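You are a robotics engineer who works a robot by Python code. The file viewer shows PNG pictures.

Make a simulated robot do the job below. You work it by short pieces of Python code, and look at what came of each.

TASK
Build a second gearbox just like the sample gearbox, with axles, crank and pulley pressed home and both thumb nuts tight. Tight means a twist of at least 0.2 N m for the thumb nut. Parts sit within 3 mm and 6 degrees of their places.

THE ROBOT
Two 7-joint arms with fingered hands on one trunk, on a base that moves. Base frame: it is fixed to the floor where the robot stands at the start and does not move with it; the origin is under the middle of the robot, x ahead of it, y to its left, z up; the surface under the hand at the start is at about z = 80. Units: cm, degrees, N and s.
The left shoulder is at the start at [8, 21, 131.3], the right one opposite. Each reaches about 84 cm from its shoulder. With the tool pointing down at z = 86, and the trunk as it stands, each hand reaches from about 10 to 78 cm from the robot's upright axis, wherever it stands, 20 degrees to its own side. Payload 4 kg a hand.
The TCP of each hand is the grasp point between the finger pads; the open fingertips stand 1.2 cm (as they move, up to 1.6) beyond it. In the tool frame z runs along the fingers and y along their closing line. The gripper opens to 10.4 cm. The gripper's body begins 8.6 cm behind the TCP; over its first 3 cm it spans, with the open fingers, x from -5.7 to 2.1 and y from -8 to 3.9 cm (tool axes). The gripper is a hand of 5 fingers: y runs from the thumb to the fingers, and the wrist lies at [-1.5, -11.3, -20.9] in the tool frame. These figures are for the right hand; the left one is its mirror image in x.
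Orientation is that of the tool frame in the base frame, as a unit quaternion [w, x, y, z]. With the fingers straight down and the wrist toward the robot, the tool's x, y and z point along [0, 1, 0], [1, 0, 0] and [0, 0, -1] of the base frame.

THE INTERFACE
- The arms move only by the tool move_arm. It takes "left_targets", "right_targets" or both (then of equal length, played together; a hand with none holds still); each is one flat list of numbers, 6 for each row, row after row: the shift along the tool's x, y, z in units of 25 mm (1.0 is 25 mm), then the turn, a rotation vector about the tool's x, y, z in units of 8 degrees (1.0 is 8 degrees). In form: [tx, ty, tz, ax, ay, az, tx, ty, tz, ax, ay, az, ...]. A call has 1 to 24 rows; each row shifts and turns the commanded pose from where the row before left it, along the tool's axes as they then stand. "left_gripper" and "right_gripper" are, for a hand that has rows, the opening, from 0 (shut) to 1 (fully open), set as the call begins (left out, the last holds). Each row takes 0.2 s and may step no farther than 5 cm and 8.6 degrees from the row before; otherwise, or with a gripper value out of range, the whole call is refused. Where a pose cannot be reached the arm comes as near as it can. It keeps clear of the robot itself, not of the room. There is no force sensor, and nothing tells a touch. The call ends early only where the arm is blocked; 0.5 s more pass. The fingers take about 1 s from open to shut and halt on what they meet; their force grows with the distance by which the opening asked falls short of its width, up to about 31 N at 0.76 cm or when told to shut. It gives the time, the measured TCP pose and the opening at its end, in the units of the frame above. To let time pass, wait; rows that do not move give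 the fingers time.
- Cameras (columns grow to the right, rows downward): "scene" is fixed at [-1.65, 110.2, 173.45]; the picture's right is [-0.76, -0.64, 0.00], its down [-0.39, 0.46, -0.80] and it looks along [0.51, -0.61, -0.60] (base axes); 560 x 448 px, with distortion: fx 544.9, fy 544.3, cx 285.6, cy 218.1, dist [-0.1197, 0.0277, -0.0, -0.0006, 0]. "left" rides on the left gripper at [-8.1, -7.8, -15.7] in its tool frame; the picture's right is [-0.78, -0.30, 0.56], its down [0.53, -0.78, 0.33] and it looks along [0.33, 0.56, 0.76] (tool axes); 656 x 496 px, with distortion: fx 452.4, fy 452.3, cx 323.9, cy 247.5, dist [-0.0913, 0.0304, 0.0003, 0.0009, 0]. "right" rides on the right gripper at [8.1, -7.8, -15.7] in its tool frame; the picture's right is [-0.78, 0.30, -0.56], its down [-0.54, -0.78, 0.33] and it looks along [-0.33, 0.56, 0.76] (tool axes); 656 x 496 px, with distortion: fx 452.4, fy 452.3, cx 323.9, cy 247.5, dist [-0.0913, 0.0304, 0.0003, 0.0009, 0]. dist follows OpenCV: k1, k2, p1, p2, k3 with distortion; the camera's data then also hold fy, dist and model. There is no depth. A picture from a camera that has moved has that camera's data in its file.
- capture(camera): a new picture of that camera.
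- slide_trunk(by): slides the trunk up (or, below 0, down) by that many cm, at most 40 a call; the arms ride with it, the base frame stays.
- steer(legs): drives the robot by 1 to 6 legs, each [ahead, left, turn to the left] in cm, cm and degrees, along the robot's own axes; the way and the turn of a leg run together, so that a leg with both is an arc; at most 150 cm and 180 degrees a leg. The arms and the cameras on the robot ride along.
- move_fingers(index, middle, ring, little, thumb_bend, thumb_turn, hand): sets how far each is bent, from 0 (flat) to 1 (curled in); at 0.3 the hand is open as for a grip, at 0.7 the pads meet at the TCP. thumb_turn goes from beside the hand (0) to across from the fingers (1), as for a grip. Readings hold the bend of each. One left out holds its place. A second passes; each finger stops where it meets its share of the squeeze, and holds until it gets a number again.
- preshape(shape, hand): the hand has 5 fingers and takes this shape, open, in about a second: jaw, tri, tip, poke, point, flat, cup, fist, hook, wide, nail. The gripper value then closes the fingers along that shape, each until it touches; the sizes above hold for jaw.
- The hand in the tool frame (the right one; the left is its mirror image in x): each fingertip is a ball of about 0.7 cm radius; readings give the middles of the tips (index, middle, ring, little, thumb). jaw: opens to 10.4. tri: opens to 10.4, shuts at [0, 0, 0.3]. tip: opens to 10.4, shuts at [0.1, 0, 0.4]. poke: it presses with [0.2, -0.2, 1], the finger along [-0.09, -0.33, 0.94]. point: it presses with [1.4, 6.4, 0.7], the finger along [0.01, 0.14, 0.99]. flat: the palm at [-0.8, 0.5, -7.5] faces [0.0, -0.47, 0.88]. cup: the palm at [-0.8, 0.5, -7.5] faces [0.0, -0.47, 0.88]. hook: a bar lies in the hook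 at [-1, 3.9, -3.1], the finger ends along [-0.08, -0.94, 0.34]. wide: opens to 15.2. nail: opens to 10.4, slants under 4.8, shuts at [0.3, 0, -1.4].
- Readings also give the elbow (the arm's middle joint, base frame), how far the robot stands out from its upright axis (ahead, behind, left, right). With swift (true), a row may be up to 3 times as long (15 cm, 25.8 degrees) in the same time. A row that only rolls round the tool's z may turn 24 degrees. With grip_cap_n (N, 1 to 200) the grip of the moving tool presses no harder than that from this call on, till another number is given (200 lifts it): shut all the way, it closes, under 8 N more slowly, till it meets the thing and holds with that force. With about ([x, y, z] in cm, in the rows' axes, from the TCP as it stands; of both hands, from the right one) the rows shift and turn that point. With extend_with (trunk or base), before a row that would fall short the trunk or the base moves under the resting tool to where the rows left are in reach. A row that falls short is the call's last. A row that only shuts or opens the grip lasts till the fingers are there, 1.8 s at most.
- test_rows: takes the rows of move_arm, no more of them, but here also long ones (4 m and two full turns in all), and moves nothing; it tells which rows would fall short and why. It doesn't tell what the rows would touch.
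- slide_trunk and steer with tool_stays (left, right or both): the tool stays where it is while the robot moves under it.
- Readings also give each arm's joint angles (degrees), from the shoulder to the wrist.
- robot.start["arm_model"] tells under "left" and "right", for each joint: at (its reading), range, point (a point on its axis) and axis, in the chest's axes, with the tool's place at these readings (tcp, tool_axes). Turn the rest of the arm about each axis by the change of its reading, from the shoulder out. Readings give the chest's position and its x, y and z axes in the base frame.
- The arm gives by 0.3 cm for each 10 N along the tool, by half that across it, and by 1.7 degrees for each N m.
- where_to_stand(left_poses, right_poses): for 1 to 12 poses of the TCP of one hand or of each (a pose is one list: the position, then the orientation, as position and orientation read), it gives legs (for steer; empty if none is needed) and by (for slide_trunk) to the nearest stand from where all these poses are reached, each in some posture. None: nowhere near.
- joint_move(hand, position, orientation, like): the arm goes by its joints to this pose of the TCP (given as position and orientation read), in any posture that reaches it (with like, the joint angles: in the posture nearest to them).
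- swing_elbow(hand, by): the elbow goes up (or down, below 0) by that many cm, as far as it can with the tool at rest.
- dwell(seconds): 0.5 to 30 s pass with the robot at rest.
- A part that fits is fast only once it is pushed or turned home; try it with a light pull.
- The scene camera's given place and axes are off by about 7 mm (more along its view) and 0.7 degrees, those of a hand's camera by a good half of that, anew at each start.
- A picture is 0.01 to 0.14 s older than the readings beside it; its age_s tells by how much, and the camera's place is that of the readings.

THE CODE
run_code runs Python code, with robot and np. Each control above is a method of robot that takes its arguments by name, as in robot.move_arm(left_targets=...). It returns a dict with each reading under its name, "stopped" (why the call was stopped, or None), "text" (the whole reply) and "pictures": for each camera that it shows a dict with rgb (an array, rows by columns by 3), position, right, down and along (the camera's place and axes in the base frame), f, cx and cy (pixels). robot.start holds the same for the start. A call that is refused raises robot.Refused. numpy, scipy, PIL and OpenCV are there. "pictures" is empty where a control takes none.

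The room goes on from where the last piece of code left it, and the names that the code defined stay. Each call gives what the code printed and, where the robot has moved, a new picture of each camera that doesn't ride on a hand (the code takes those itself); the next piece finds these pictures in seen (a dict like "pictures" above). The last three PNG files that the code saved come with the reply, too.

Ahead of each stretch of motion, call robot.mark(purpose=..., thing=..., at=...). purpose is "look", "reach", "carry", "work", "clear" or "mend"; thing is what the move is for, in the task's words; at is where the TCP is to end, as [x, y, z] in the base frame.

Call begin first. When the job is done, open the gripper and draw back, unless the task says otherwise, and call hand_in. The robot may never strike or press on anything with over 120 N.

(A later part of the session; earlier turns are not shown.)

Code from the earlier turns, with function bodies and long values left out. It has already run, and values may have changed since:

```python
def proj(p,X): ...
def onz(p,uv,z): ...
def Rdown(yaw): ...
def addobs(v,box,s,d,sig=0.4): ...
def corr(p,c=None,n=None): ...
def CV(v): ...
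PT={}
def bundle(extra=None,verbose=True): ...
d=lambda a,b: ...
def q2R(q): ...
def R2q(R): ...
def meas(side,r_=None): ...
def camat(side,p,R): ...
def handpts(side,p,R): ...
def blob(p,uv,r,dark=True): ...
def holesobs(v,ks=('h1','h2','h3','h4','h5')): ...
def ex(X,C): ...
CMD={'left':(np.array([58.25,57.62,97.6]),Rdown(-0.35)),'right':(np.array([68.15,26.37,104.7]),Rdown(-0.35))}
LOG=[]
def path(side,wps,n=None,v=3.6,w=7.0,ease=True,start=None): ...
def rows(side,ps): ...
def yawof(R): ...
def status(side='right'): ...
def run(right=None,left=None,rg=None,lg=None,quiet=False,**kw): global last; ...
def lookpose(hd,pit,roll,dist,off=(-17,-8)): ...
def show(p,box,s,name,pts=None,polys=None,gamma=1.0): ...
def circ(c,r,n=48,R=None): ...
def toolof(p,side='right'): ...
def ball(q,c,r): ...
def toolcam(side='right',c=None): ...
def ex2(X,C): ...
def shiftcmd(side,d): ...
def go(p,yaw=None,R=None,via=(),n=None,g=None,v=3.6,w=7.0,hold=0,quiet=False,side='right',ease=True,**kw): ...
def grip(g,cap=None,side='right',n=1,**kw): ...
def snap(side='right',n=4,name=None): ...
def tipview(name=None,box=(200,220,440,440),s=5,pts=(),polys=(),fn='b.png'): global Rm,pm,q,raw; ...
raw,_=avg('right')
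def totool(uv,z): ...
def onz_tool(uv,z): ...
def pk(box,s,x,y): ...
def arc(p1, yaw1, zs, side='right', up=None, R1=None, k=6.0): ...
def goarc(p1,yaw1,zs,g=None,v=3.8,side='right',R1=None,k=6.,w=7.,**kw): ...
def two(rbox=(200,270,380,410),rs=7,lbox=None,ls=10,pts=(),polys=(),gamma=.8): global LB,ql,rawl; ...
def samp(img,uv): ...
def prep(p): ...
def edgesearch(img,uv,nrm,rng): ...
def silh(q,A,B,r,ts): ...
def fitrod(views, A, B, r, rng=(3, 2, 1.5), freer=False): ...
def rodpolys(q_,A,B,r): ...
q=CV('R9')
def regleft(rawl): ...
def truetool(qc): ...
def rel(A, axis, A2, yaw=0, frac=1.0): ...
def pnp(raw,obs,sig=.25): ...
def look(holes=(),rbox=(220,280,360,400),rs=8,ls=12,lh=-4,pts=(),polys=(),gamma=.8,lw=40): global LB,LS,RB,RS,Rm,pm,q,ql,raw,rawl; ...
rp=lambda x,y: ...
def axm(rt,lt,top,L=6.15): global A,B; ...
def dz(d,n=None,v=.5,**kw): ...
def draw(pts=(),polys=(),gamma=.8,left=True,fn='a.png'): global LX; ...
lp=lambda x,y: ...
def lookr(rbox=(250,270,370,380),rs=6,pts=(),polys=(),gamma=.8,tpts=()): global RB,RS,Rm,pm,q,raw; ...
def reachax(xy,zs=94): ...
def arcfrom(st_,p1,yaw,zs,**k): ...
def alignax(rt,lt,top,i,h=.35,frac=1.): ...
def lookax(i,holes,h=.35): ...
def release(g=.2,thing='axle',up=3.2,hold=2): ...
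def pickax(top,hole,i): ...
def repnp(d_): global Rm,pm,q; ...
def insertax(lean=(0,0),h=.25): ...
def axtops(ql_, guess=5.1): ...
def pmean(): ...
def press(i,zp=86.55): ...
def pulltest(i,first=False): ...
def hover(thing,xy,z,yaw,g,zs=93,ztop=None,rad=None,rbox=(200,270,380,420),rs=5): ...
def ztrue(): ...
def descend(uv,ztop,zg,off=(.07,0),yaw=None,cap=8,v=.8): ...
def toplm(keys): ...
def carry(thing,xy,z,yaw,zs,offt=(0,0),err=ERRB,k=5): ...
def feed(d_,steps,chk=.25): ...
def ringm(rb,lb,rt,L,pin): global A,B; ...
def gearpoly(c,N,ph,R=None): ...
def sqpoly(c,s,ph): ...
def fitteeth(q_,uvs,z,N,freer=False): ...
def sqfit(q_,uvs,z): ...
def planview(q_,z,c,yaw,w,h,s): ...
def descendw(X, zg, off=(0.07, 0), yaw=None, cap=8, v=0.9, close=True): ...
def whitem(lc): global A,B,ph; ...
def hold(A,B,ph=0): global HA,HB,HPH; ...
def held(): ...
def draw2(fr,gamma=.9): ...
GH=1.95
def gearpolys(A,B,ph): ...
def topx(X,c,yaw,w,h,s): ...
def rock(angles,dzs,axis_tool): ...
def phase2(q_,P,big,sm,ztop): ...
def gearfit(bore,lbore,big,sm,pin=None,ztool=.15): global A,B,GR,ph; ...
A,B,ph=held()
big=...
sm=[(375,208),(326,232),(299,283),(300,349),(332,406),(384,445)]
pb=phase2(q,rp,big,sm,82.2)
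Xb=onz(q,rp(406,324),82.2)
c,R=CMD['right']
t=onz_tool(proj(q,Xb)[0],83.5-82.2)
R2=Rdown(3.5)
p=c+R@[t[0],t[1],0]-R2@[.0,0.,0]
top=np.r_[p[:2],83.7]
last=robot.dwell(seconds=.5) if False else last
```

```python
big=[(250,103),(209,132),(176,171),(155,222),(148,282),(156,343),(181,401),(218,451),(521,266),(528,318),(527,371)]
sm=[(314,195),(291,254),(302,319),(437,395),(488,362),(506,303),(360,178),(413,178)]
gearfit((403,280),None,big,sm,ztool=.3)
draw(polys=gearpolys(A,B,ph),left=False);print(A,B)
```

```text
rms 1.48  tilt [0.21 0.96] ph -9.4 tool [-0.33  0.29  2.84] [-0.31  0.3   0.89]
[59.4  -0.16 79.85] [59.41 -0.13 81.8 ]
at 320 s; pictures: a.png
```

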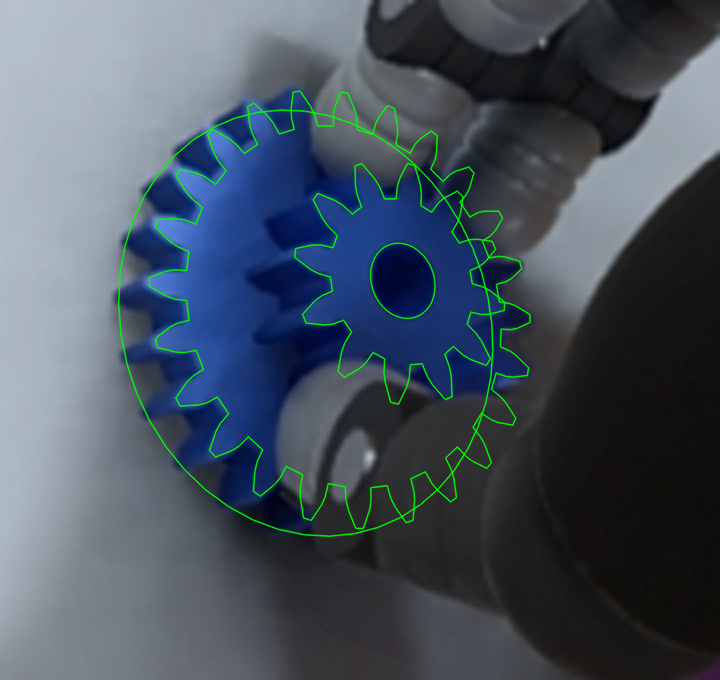

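```python
robot.mark(purpose='carry',thing='blue gear',at=[68.7,48.4,90.0])
dz(1.2,n=2)
lookr(rbox=(220,250,400,420),rs=4)
```

```text
r t=320.4 cmd [58.98  0.13 83.63] yaw 3.5 err [0.2  0.08 0.05] rot [-0.1 -0.1  0.8] gap 1.78 tips [[1.0, 1.44, 0.42], [-0.82, 1.52, 0.45], [-0.01, -1.95, 0.32]] 
pm [59.05  0.18 83.74]
at 320 s; pictures: scene, a.png
```

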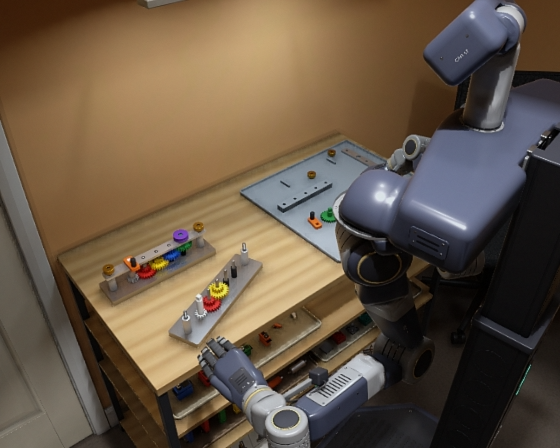

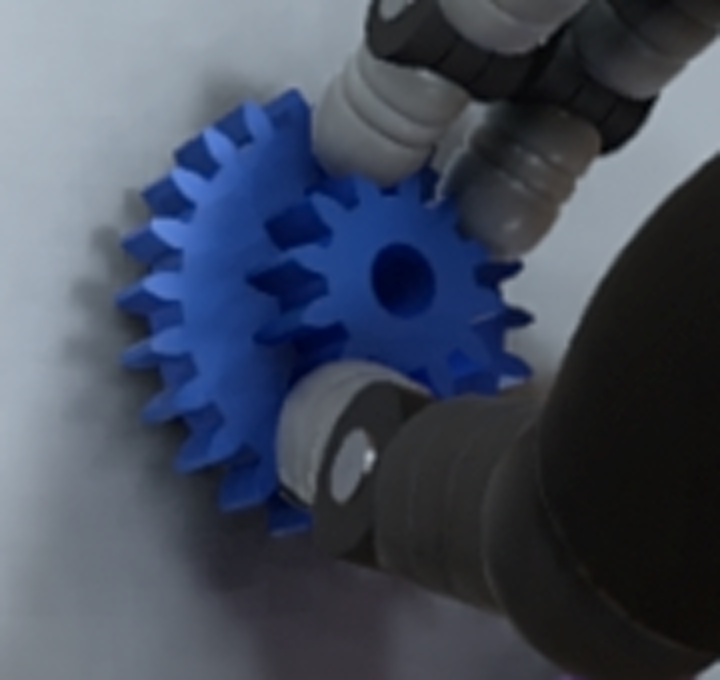

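```python
carry('blue gear',PT['t4'],90.2,-2.9,94,offt=(0,-.12))
look(rbox=(190,230,400,440),rs=4,ls=9,lh=-3,lw=45,pts=[PT[k] for k in ('t1','t2','t3','t4','t5','s2','w')])
```

```text
r t=325.0 cmd [68.76 48.45 90.2 ] yaw -2.9 err [-0.21  0.15  0.  ] rot [-0.  -0.3  0.3] gap 1.81 tips [[0.88, 1.4, 0.35], [-0.86, 1.52, 0.35], [-0.05, -2.0, 0.34]] 
pm [68.51 48.55 90.29] left reg 9
at 325 s; pictures: scene, a.png
```

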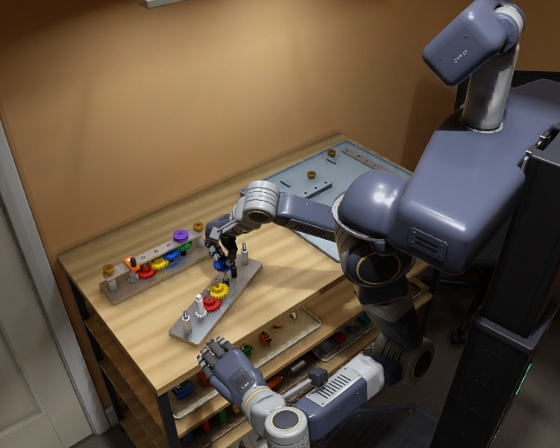

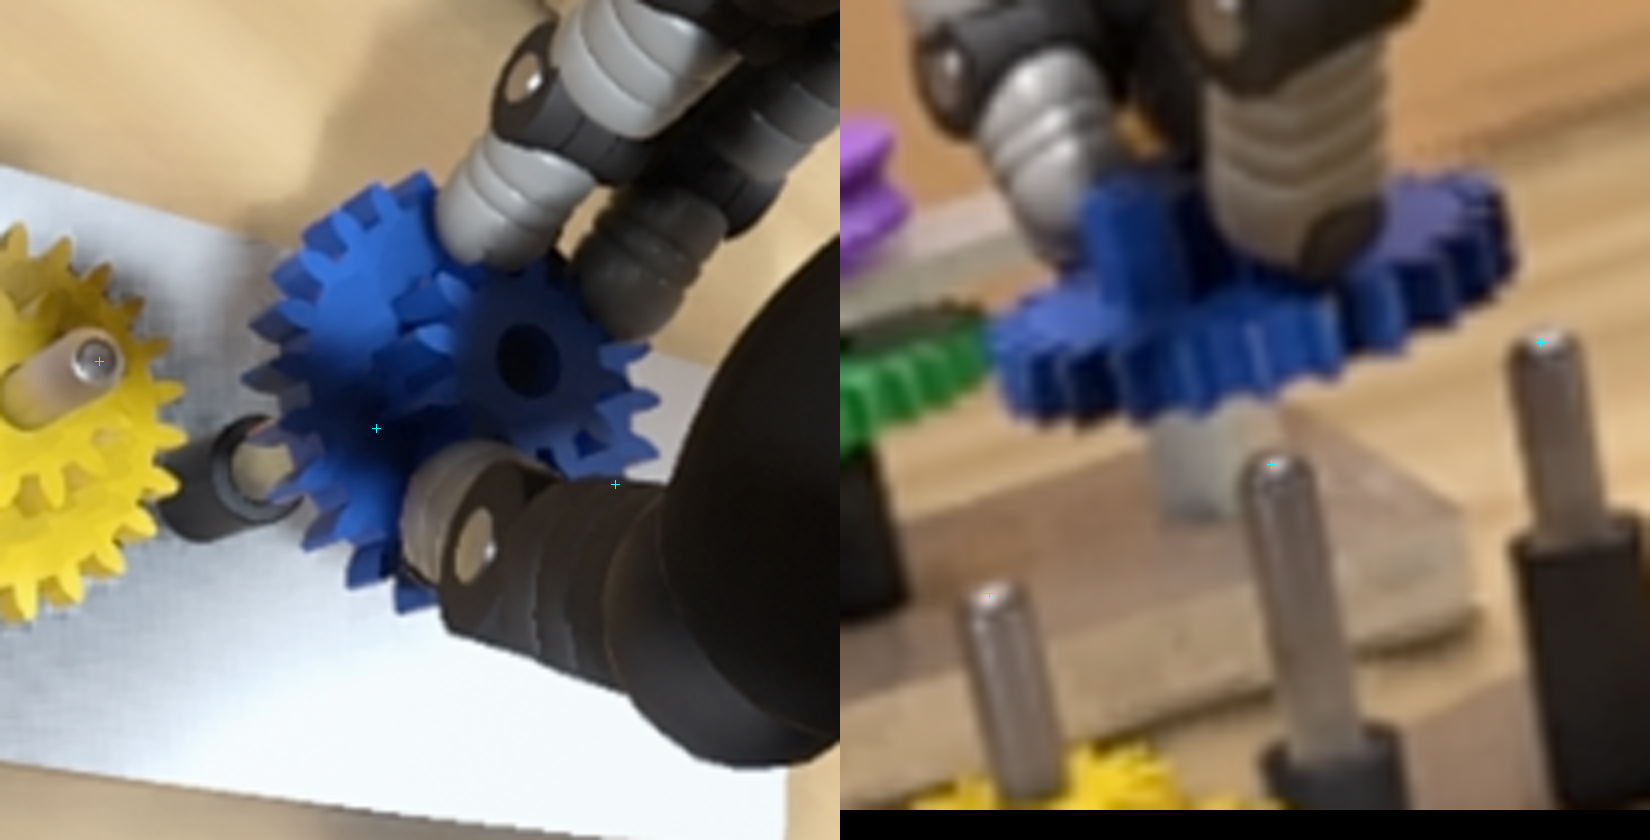

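```python
RB0=RB
show(q,(60,240,260,380),5,'b.png',proj(q,[PT[k] for k in ('t1','t2','t3','w','s1')]))
big=[(377,186),(331,213),(301,254),(286,309),(279,371),(288,433),(306,493),(346,545),(649,345),(658,398),(657,453)]
sm=[(436,277),(413,334),(425,395),(608,437)]
gearfit((528,361),None,big,sm,'t4',ztool=.4)
draw(polys=gearpolys(A,B,ph))
```

```text
rms 1.4 ('bottom', array([ 0.4 , -0.38,  0.79]), 'top', array([ 0.43, -0.31,  2.74])) tilt [0.76 2.17] ph -15.6 tool [-0.41  0.26  2.76] [-0.34  0.29  0.81]
at 325 s; pictures: b.png, a.png
```

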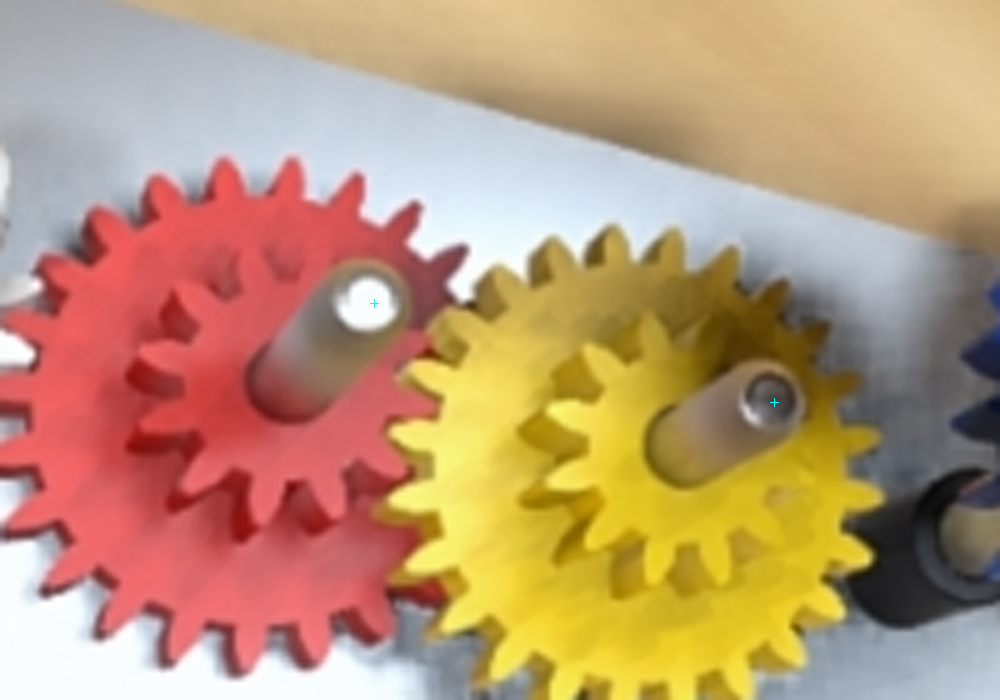

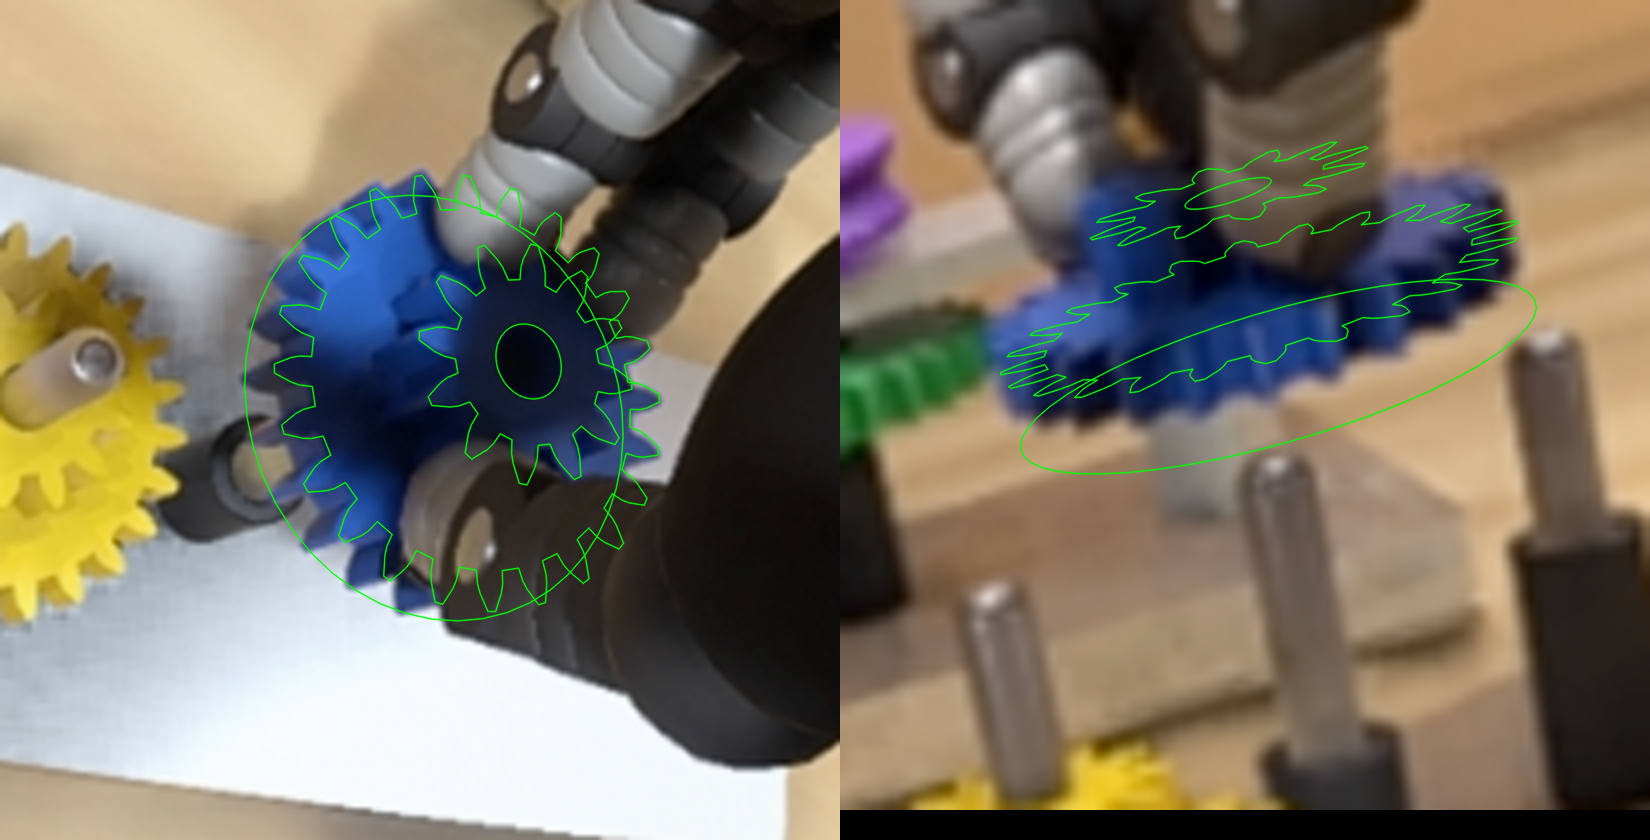

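```python
bb=lambda x,y:pk((60,240),5,x,y)
q,x_,e_=pnp(raw,[(PT['t2'],bb(367,301)),(PT['t3'],bb(771,400))],.35);pm,Rm=truetool(q);print(x_,e_,pm)
py=phase2(q,bb,[(493,266),(550,237),(613,226),(676,229),(734,246),(785,281),(827,324),(861,377),(881,436),(883,495),(872,558),(843,614),(804,661),(404,373),(389,434),(388,502),(404,570),(441,633)],[(648,314),(582,349),(546,412),(548,481),(586,546),(655,585),(722,584)],84.6)
gearfit((528,361),(1214,145),big,sm,'t4')
draw(polys=gearpolys(A,B,ph))
```

```text
[ 0.02  0.02  0.04 -0.01  0.02  0.  ] [[ 0.23 -0.01]
 [-0.2   0.03]] [68.52 48.5  90.27]
big [67.47 52.07 83.47] 3.7 0.97 small [67.5  52.05 84.6 ] 11.0 0.95 -> 11.2
rms 2.01 ('bottom', array([ 0.17, -0.19,  1.23]), 'top', array([ 0.23, -0.16,  3.18])) tilt [1.75 0.73] ph -15.1 tool [-0.18  0.01  2.29] [-0.15  0.08  0.35]
at 325 s; pictures: a.png
```

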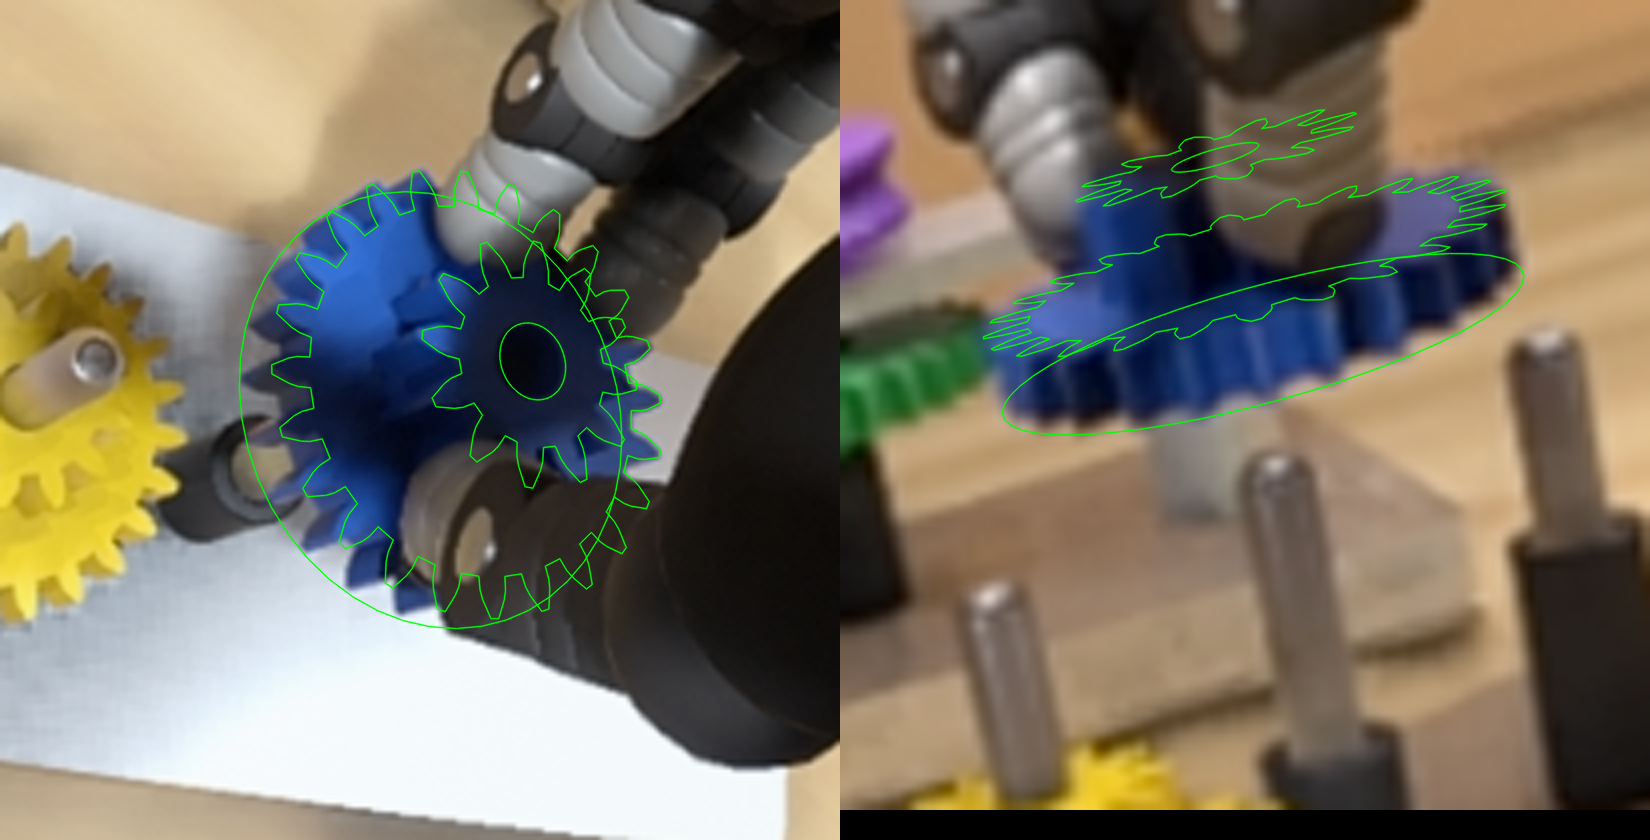

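```python
B=onz(q,rp(528,361),89.97);A=B-GH*np.array([.012,.006,1]);hold(A,B,-15.2);print(A-PT['t4'],HA,HB)
p,R=rel(A,[0,0,1],PT['t4']+[0,0,.25],yaw=-.2)
robot.mark(purpose='carry',thing='blue gear',at=(p-[0,0,3.3]).tolist())
go(p,R=R,n=2)
look(rbox=(60,230,400,440),rs=3,ls=9,lh=-2.5,lw=42,pts=[PT[k] for k in ('t1','t2','t3','t4','t5','s2','w')])
draw([PT[k] for k in ('t2','t3','t4')],gearpolys(*held()))
```

```text
[ 0.15 -0.1   1.27] [-0.09 -0.02  2.25] [-0.08  0.02  0.3 ]
r t=325.9 cmd [68.6  48.55 89.18] yaw -3.1 err [-0.3   0.04  0.05] rot [-0.  -0.3  0.5] gap 1.81 tips [[0.88, 1.4, 0.35], [-0.86, 1.52, 0.35], [-0.05, -2.0, 0.34]] 
pm [68.28 48.55 89.47] left reg 9
at 326 s; pictures: scene, a.png
```

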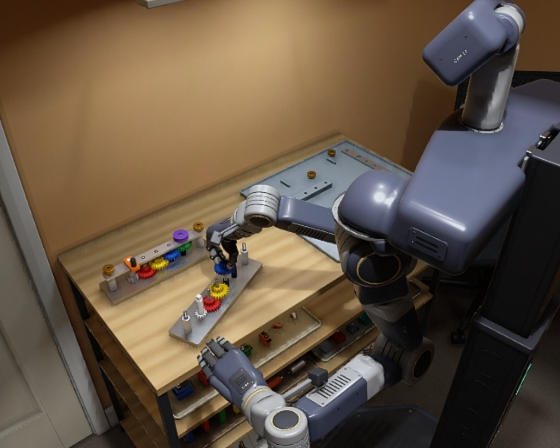

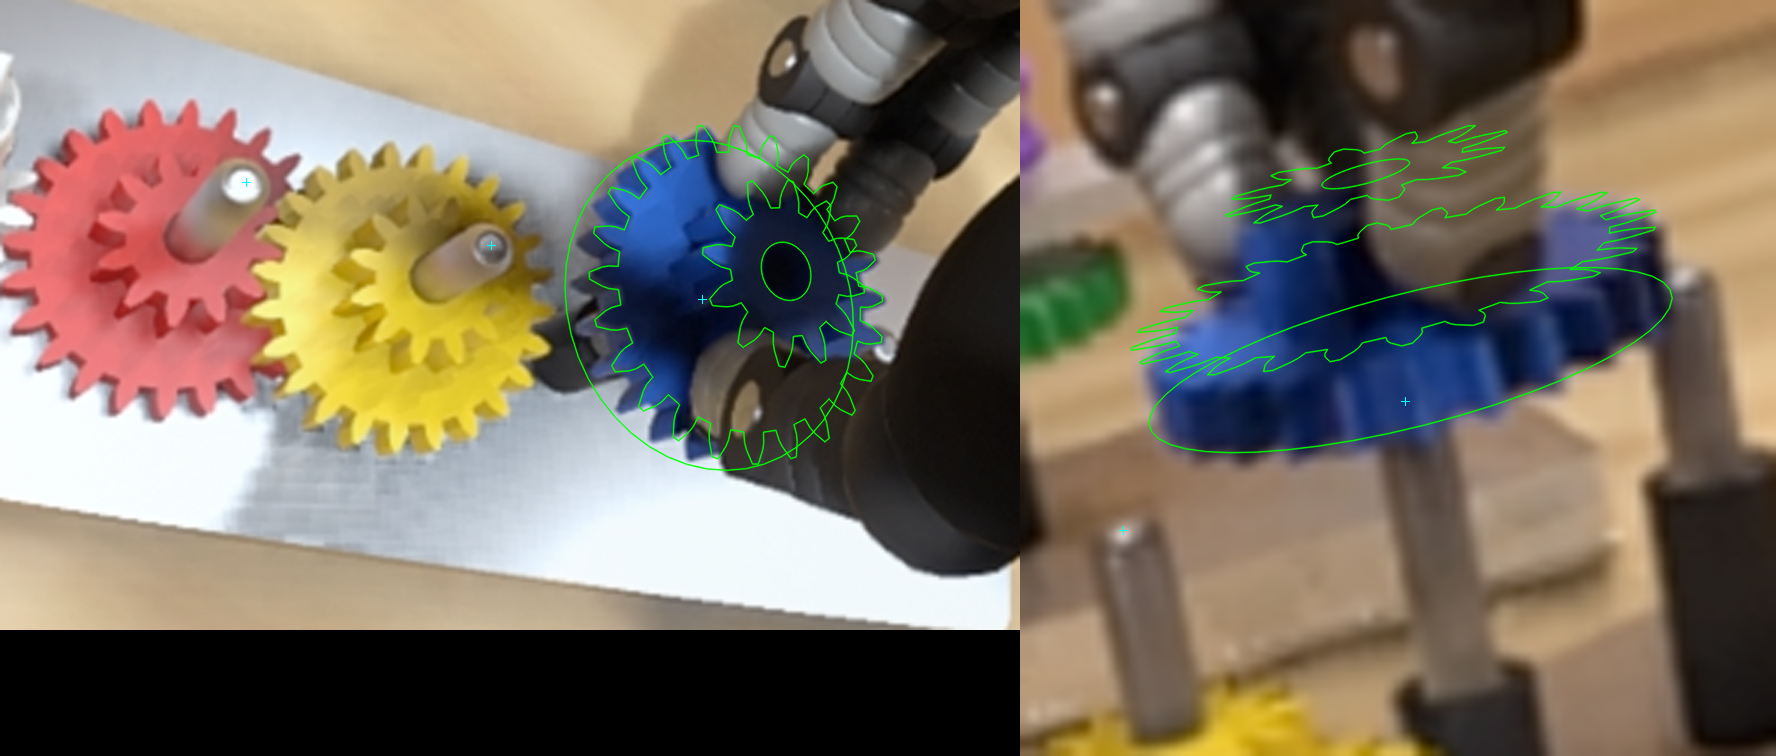

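```python
repnp({'t2':(240,183),'t3':(491,245),'t5':(884,349)})
A_,B_,ph_=held();print(A_-PT['t4'],ph_)
draw([PT[k] for k in ('t2','t3','t4','t5')],gearpolys(*held()))
```

```text
pnp [-0.01  0.    0.18  0.03 -0.02 -0.04] [[0.5, -0.0], [-0.6, 0.8], [-0.0, -0.9]] pm [68.38 48.51 89.32]
[ 0.02 -0.1   0.32] -15.049842737435599
at 326 s; pictures: a.png
```

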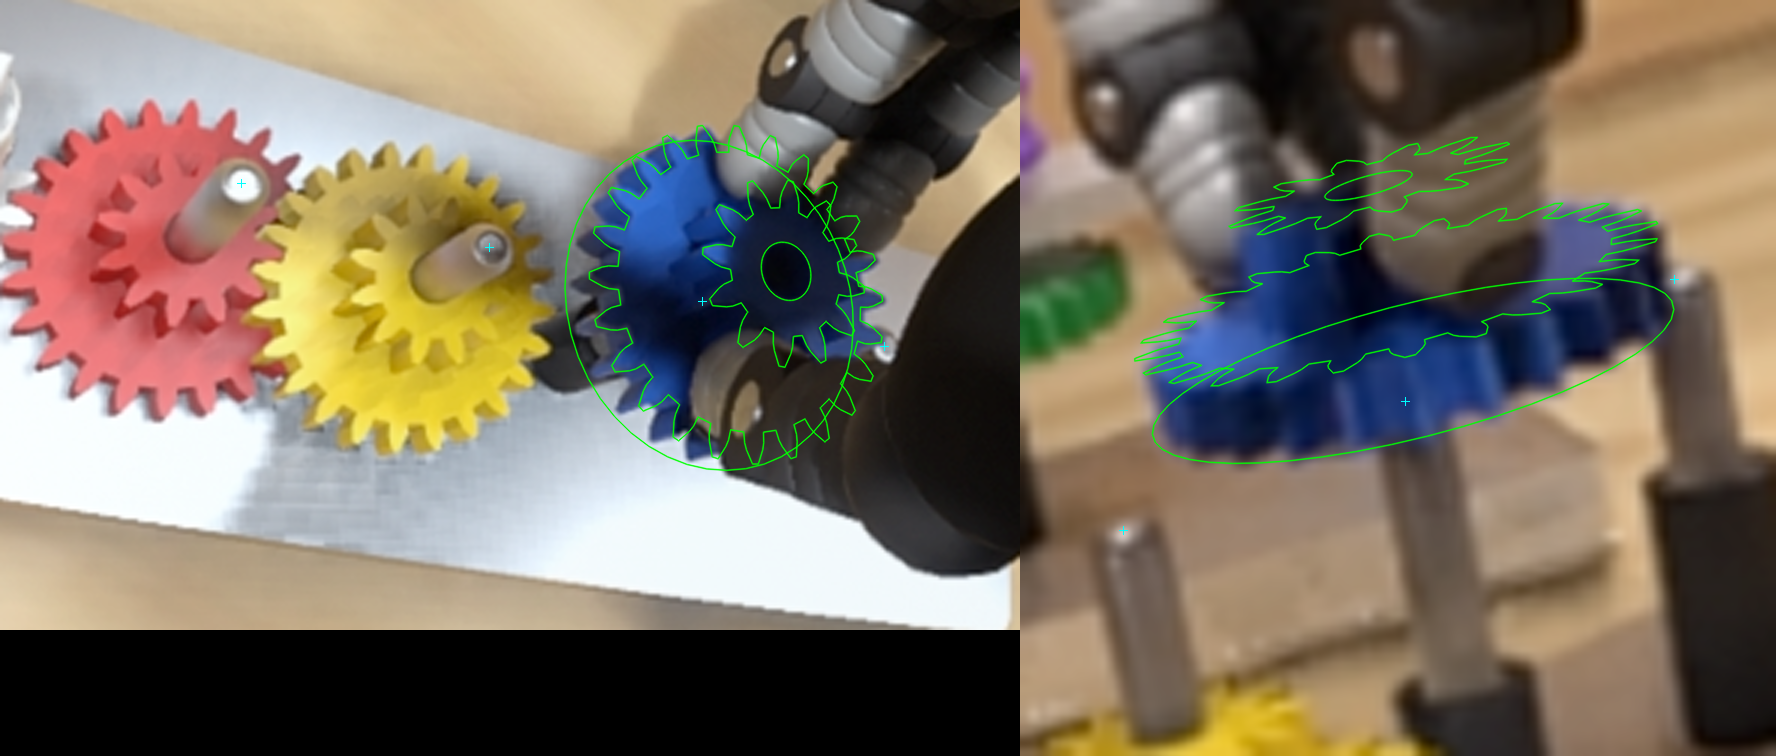

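```python
ok=feed([-.02,.06,0],[.25,.5,.8],chk=.25)
if ok:
    dz(-1.65,n=3)
look(rbox=(60,230,400,440),rs=3,ls=9,lh=-2.5,lw=42,pts=[PT[k] for k in ('t1','t2','t3','t4','t5','s2','w')])
print(held()[0]-PT['h4'])
```

```text
r t=327.1 cmd [68.58 48.61 88.38] yaw -3.1 err [-0.18  0.21 -0.09] rot [-0.  -0.3  0.5] gap 1.81 tips [[0.88, 1.4, 0.35], [-0.86, 1.52, 0.35], [-0.05, -2.0, 0.34]] 
ez -0.07
r t=328.0 cmd [68.58 48.61 86.73] yaw -3.1 err [-0.33  0.19 -0.02] rot [-0.  -0.3  0.5] gap 1.81 tips [[0.88, 1.4, 0.35], [-0.86, 1.52, 0.35], [-0.05, -2.0, 0.34]] 
pm [68.36 48.6  86.76] left reg 9
[ 0.   -0.    2.89]
at 328 s; pictures: scene, a.png
```

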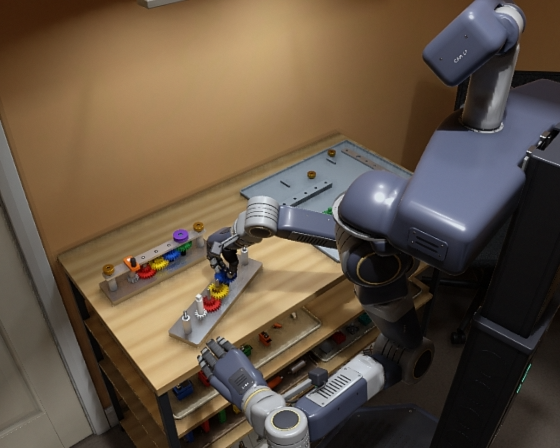

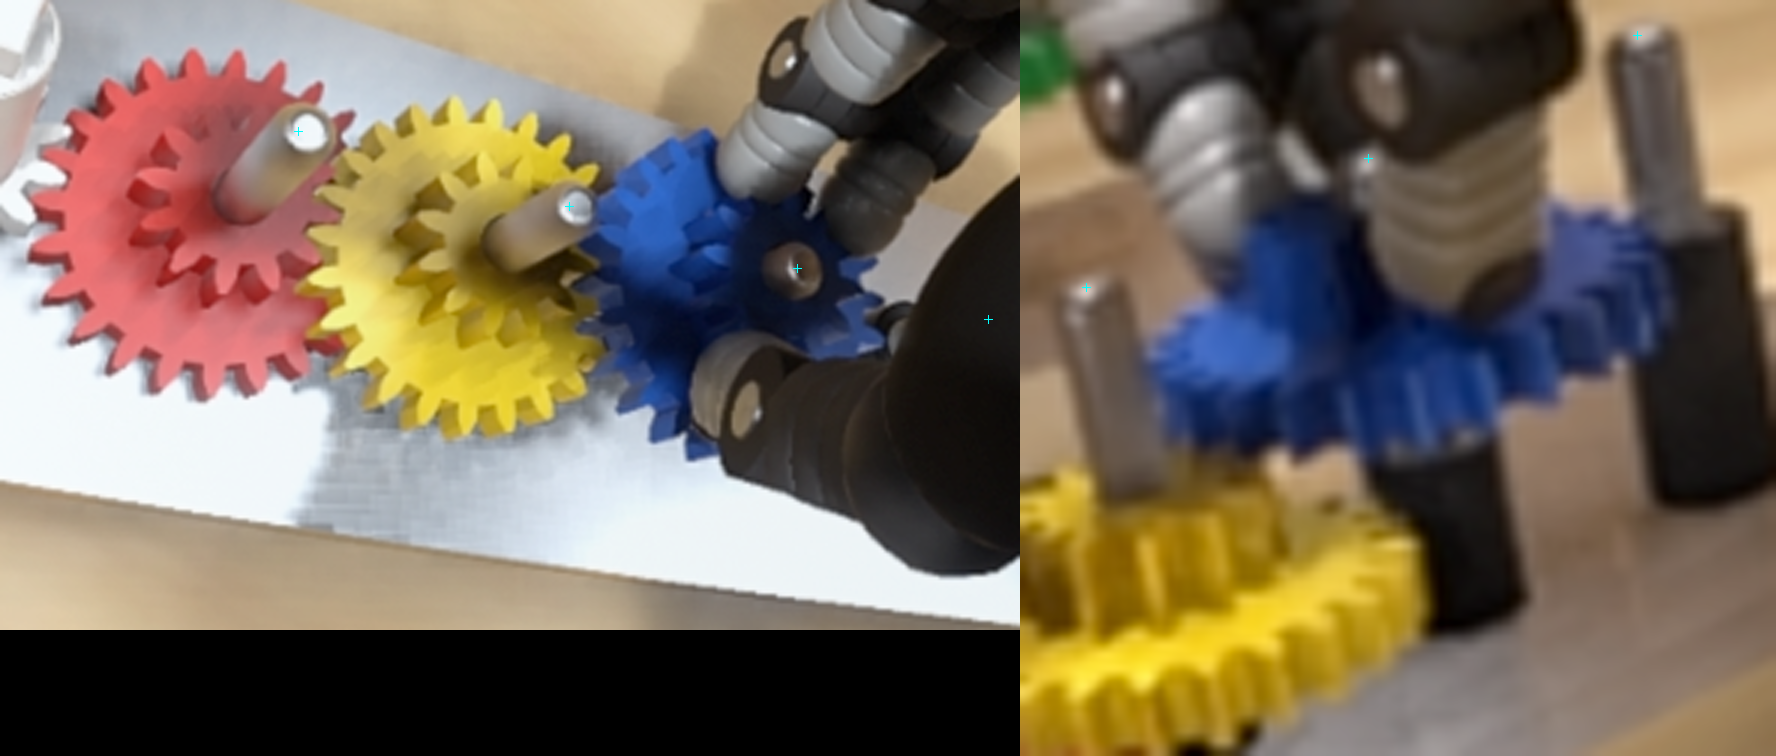

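```python
robot.mark(purpose='work',thing='blue gear',at=(CMD['right'][0]-[0,0,.85]).tolist())
rock([0,1.5,-1.5,1,0,0],[-.2,-.35,-.5,-.7,-.85,-.85],HA*[1,1,0])
look(rbox=(60,230,400,440),rs=3,ls=9,lh=-2.5,lw=42)
print(held()[0]-PT['h4'],pmean()-CMD['right'][0])
Af=PT['h4']+[0,0,2.06];draw(polys=gearpolys(Af,Af+[0,0,GH],-15.4))
```

```text
r t=329.4 cmd [68.58 48.61 85.88] yaw -3.1 err [-0.23  0.18 -0.09] rot [-0.2 -0.1  0.4] gap 1.77 tips [[0.88, 1.4, 0.35], [-0.86, 1.52, 0.35], [-0.05, -2.0, 0.34]] 
pm [68.34 48.7  85.85] left reg 9
[-0.03  0.09  1.98] [-0.24  0.14 -0.06]
at 329 s; pictures: scene, a.png
```

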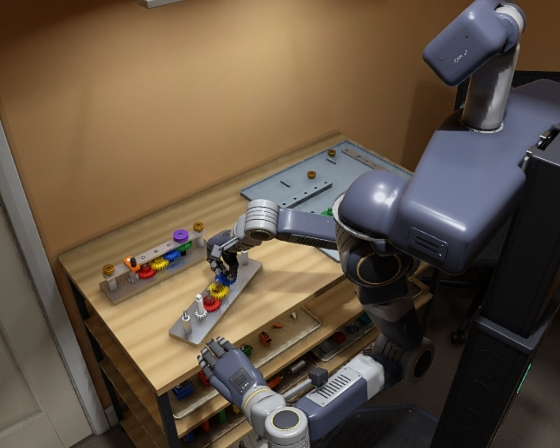

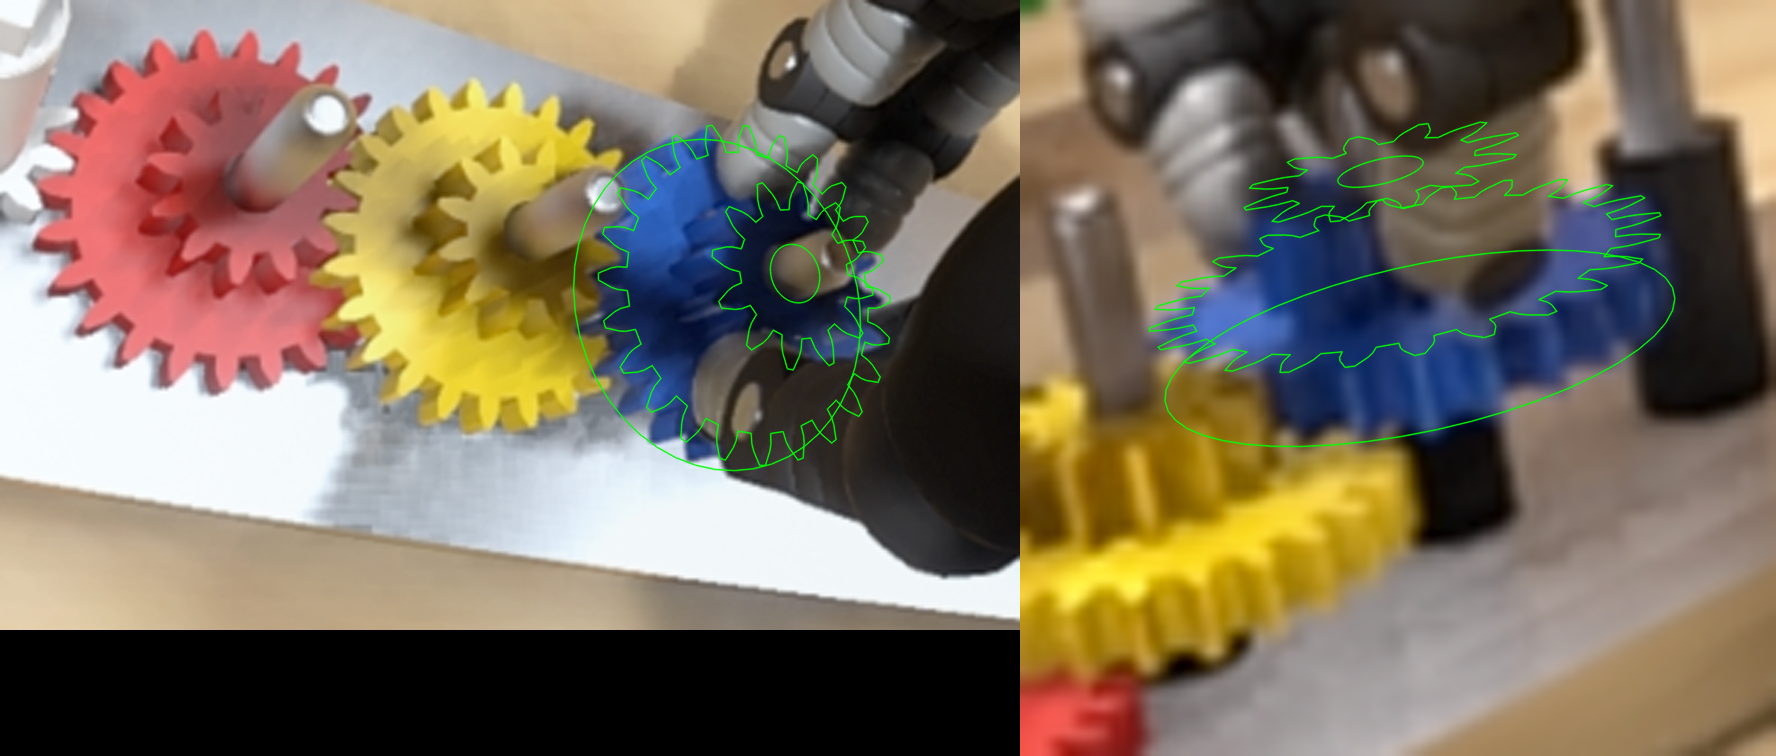

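```python
release(g=.36,thing='blue gear',up=3.2)
lookr(rbox=(60,230,400,440),rs=3);QB=q;QBraw=raw;QBB=RB
show(q,(170,270,330,420),5,'b.png',proj(q,[PT['t3'],PT['t4'],PT['t5']]))
hover('green gear',(66.2,9.4),86.4,0,.3,zs=93,ztop=83.65,rad=.7,rbox=(190,240,380,420),rs=5)
```

```text
r t=331.9 cmd [68.58 48.61 89.08] yaw -3.1 err [-0.26  0.06 -0.07] rot [-0.2  0.   0.3] gap 3.66 tips [[0.89, 2.66, 0.4], [-0.93, 2.59, 0.41], [-0.03, -2.64, 0.32]] 
pm [68.34 48.59 88.9 ]
r t=335.6 cmd [66.2  9.4 86.4] yaw -0.0 err [-0.08  0.07  0.04] rot [-0.1 -0.1  0.3] gap 3.26 tips [[0.99, 2.37, 0.38], [-0.79, 2.26, 0.29], [0.0, -2.25, 0.24]] 
pm [66.2   9.6  86.36]
at 336 s; pictures: scene, b.png, a.png
```

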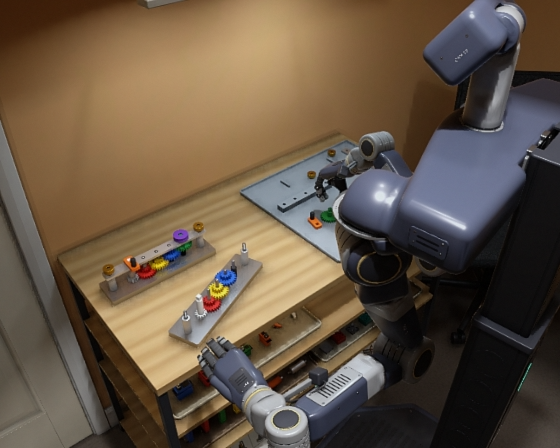

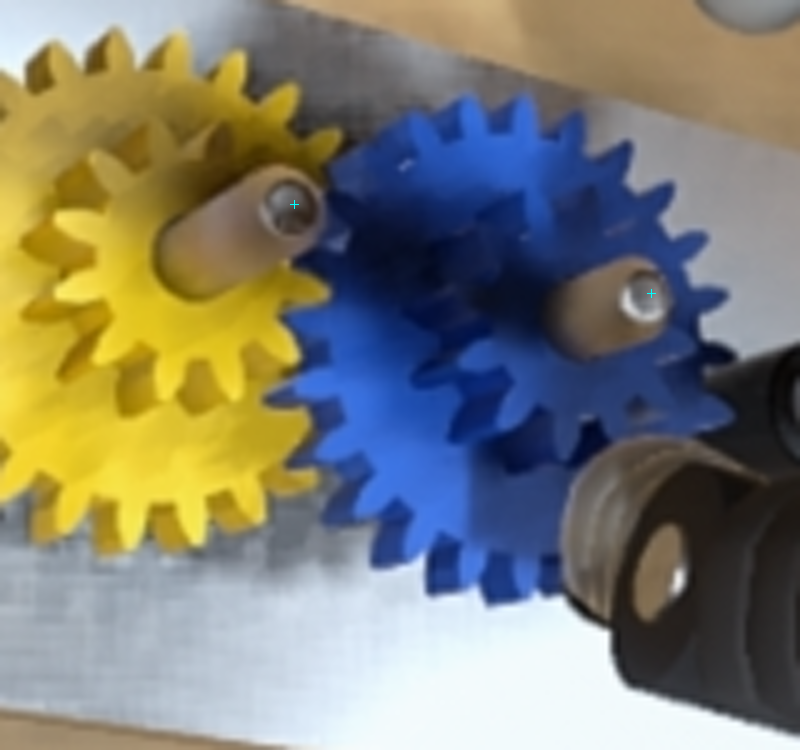

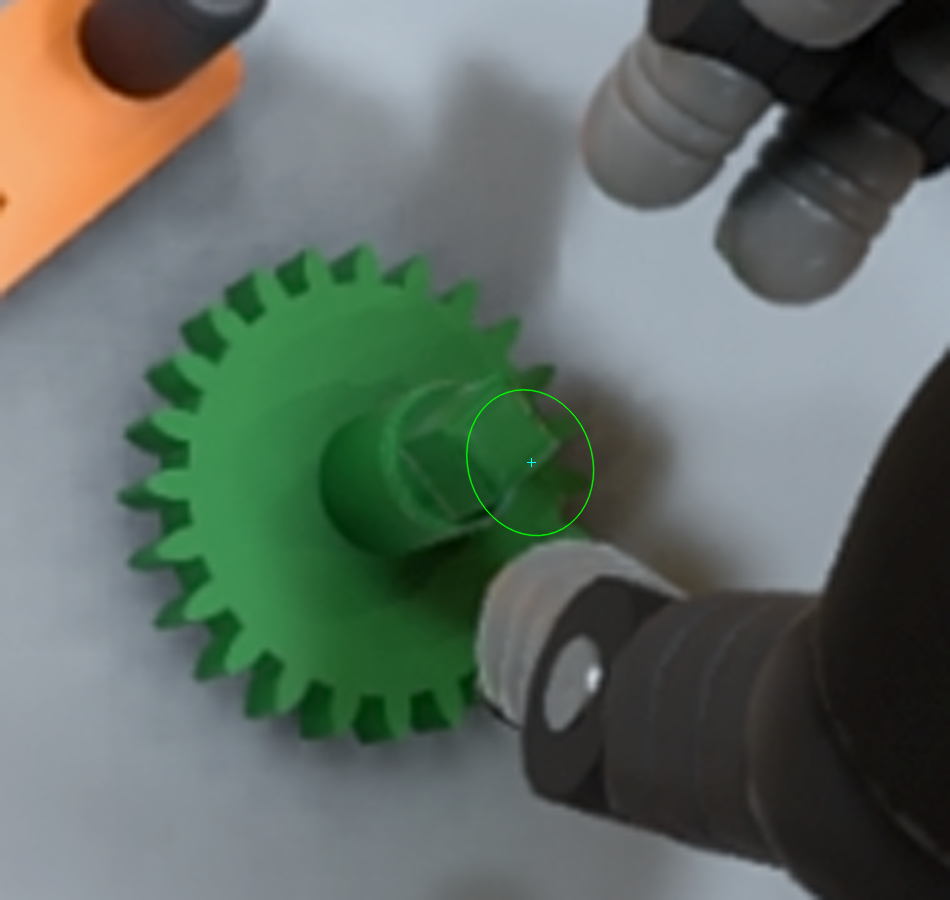

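```python
bb=lambda x,y:pk((170,270),5,x,y)
QB2,x_,e_=pnp(QBraw,[(PT['t3'],bb(289,208)),(PT['t4'],bb(644,297))],.35)
pbl=phase2(QB2,bb,[(417,114),(470,97),(527,96),(581,113),(630,143),(673,185),(707,236),(727,295),(292,320),(298,390),(319,456),(356,514),(408,563),(467,591)],[(531,193),(592,189),(463,360),(501,423),(563,457),(634,451)],85.63)
gt=[(312,250),(366,245),(423,257),(475,283),(519,319),(553,367),(259,272),(212,309),(176,358),(152,418),(147,485),(157,553),(185,616),(227,669),(280,711),(340,735),(400,737),(457,725)]
cg,pg,r_,m_=fitteeth(q,[rp(*u) for u in gt],81.05,24);print(cg,pg,r_,m_)
for z in (83.5,83.65,83.8): print(sqfit(q,[rp(*u) for u in [(445,425),(509,379),(559,443),(496,495)]],z))
draw(polys=[gearpoly(cg,24,pg),circ(cg,.7),circ(cg+[0,0,1.3],.7),sqpoly(cg+[0,0,2.6],.87,-41),sqpoly(cg+[0,0,1.3],.87,-41)],left=False)
```

```text
big [68.31 48.54 84.5 ] 5.9 0.97 small [68.32 48.53 85.63] 12.9 0.83 -> 13.4
[66.3   9.73 81.05] -1.561809587790016 2.5864486798517845 0.9940313407446973
(array([66.35,  9.71, 83.5 ]), np.float64(-26.575313728037113), np.float64(0.8513163867049128))
(array([66.28,  9.77, 83.65]), np.float64(-26.57531372803724), np.float64(0.8444744423934909))
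(array([66.22,  9.83, 83.8 ]), np.float64(-26.57531372803704), np.float64(0.83763249808207))
at 336 s; pictures: a.png
```

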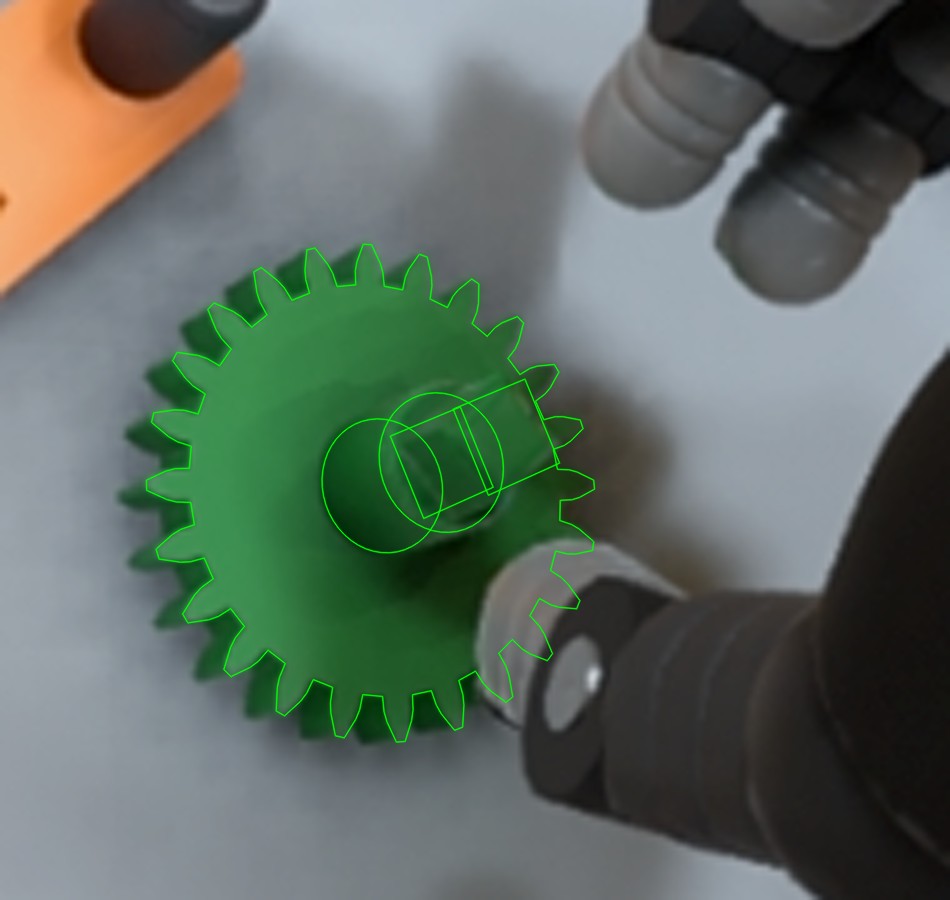

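```python
robot.mark(purpose='reach',thing='green gear',at=[66.3,9.7,82.5])
descendw(cg+[0,0,1.2],82.52,off=(.03,.0),yaw=-24,cap=10,close=False)
grip(0,cap=10,n=3)
lookr(rbox=(220,250,400,420),rs=4)
```

```text
obj tool [0.12 0.11 4.15]
r t=337.1 cmd [66.3   9.49 82.52] yaw -24.0 err [0.04 0.06 0.04] rot [-0.3 -0.   0.7] gap 3.26 tips [[0.99, 2.37, 0.38], [-0.79, 2.26, 0.29], [0.0, -2.25, 0.24]] 
r t=339.0 cmd [66.3   9.49 82.52] yaw -24.0 err [0.03 0.06 0.08] rot [-0.3 -0.   0.7] gap 0.65 tips [[0.94, 0.91, 0.39], [-0.88, 0.92, 0.33], [0.0, -1.43, 0.33]] 
pm [66.36  9.64 82.53]
at 339 s; pictures: scene, a.png
```

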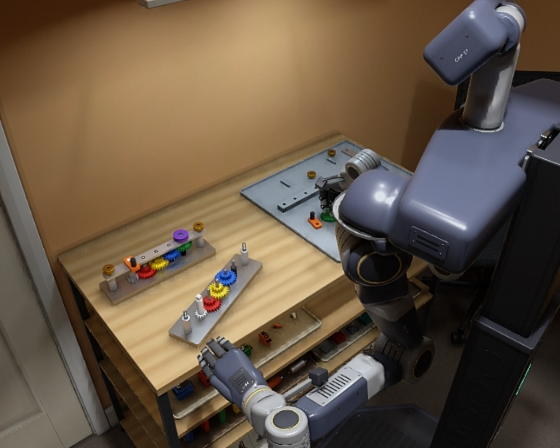

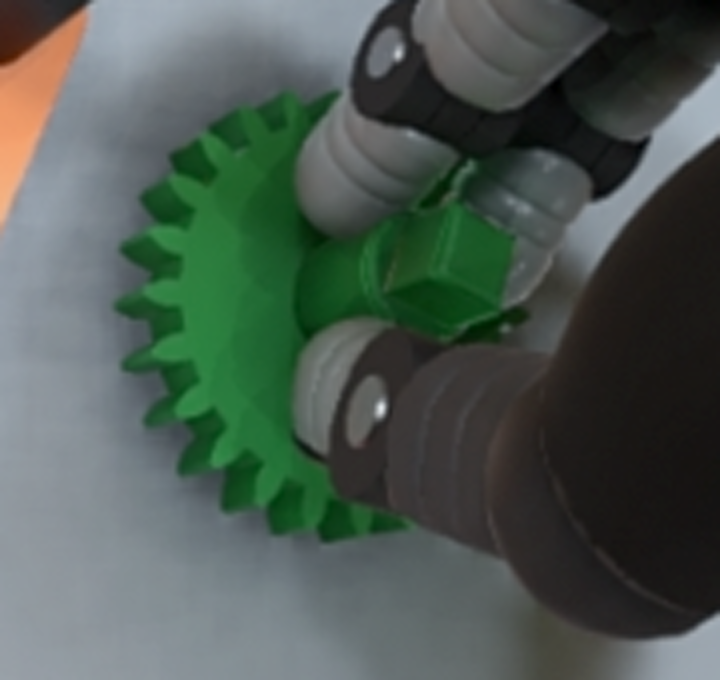

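```python
carry('green gear',PT['t5'],90.1,13.4,94.5,offt=(0.02,-.08),err=np.array([-.3,.05,0]))
look(rbox=(60,230,400,440),rs=3,ls=9,lh=-2.5,lw=45,pts=[PT[k] for k in ('t1','t2','t3','t4','t5','s2','w')])
```

```text
r t=342.6 cmd [69.58 44.96 90.1 ] yaw 13.4 err [-0.24  0.27  0.01] rot [-0.1 -0.3 -0. ] gap 0.59 tips [[0.78, 0.72, 0.35], [-0.9, 0.87, 0.38], [0.0, -1.43, 0.33]] 
pm [69.24 45.16 90.17] left reg 10
at 343 s; pictures: scene, a.png
```

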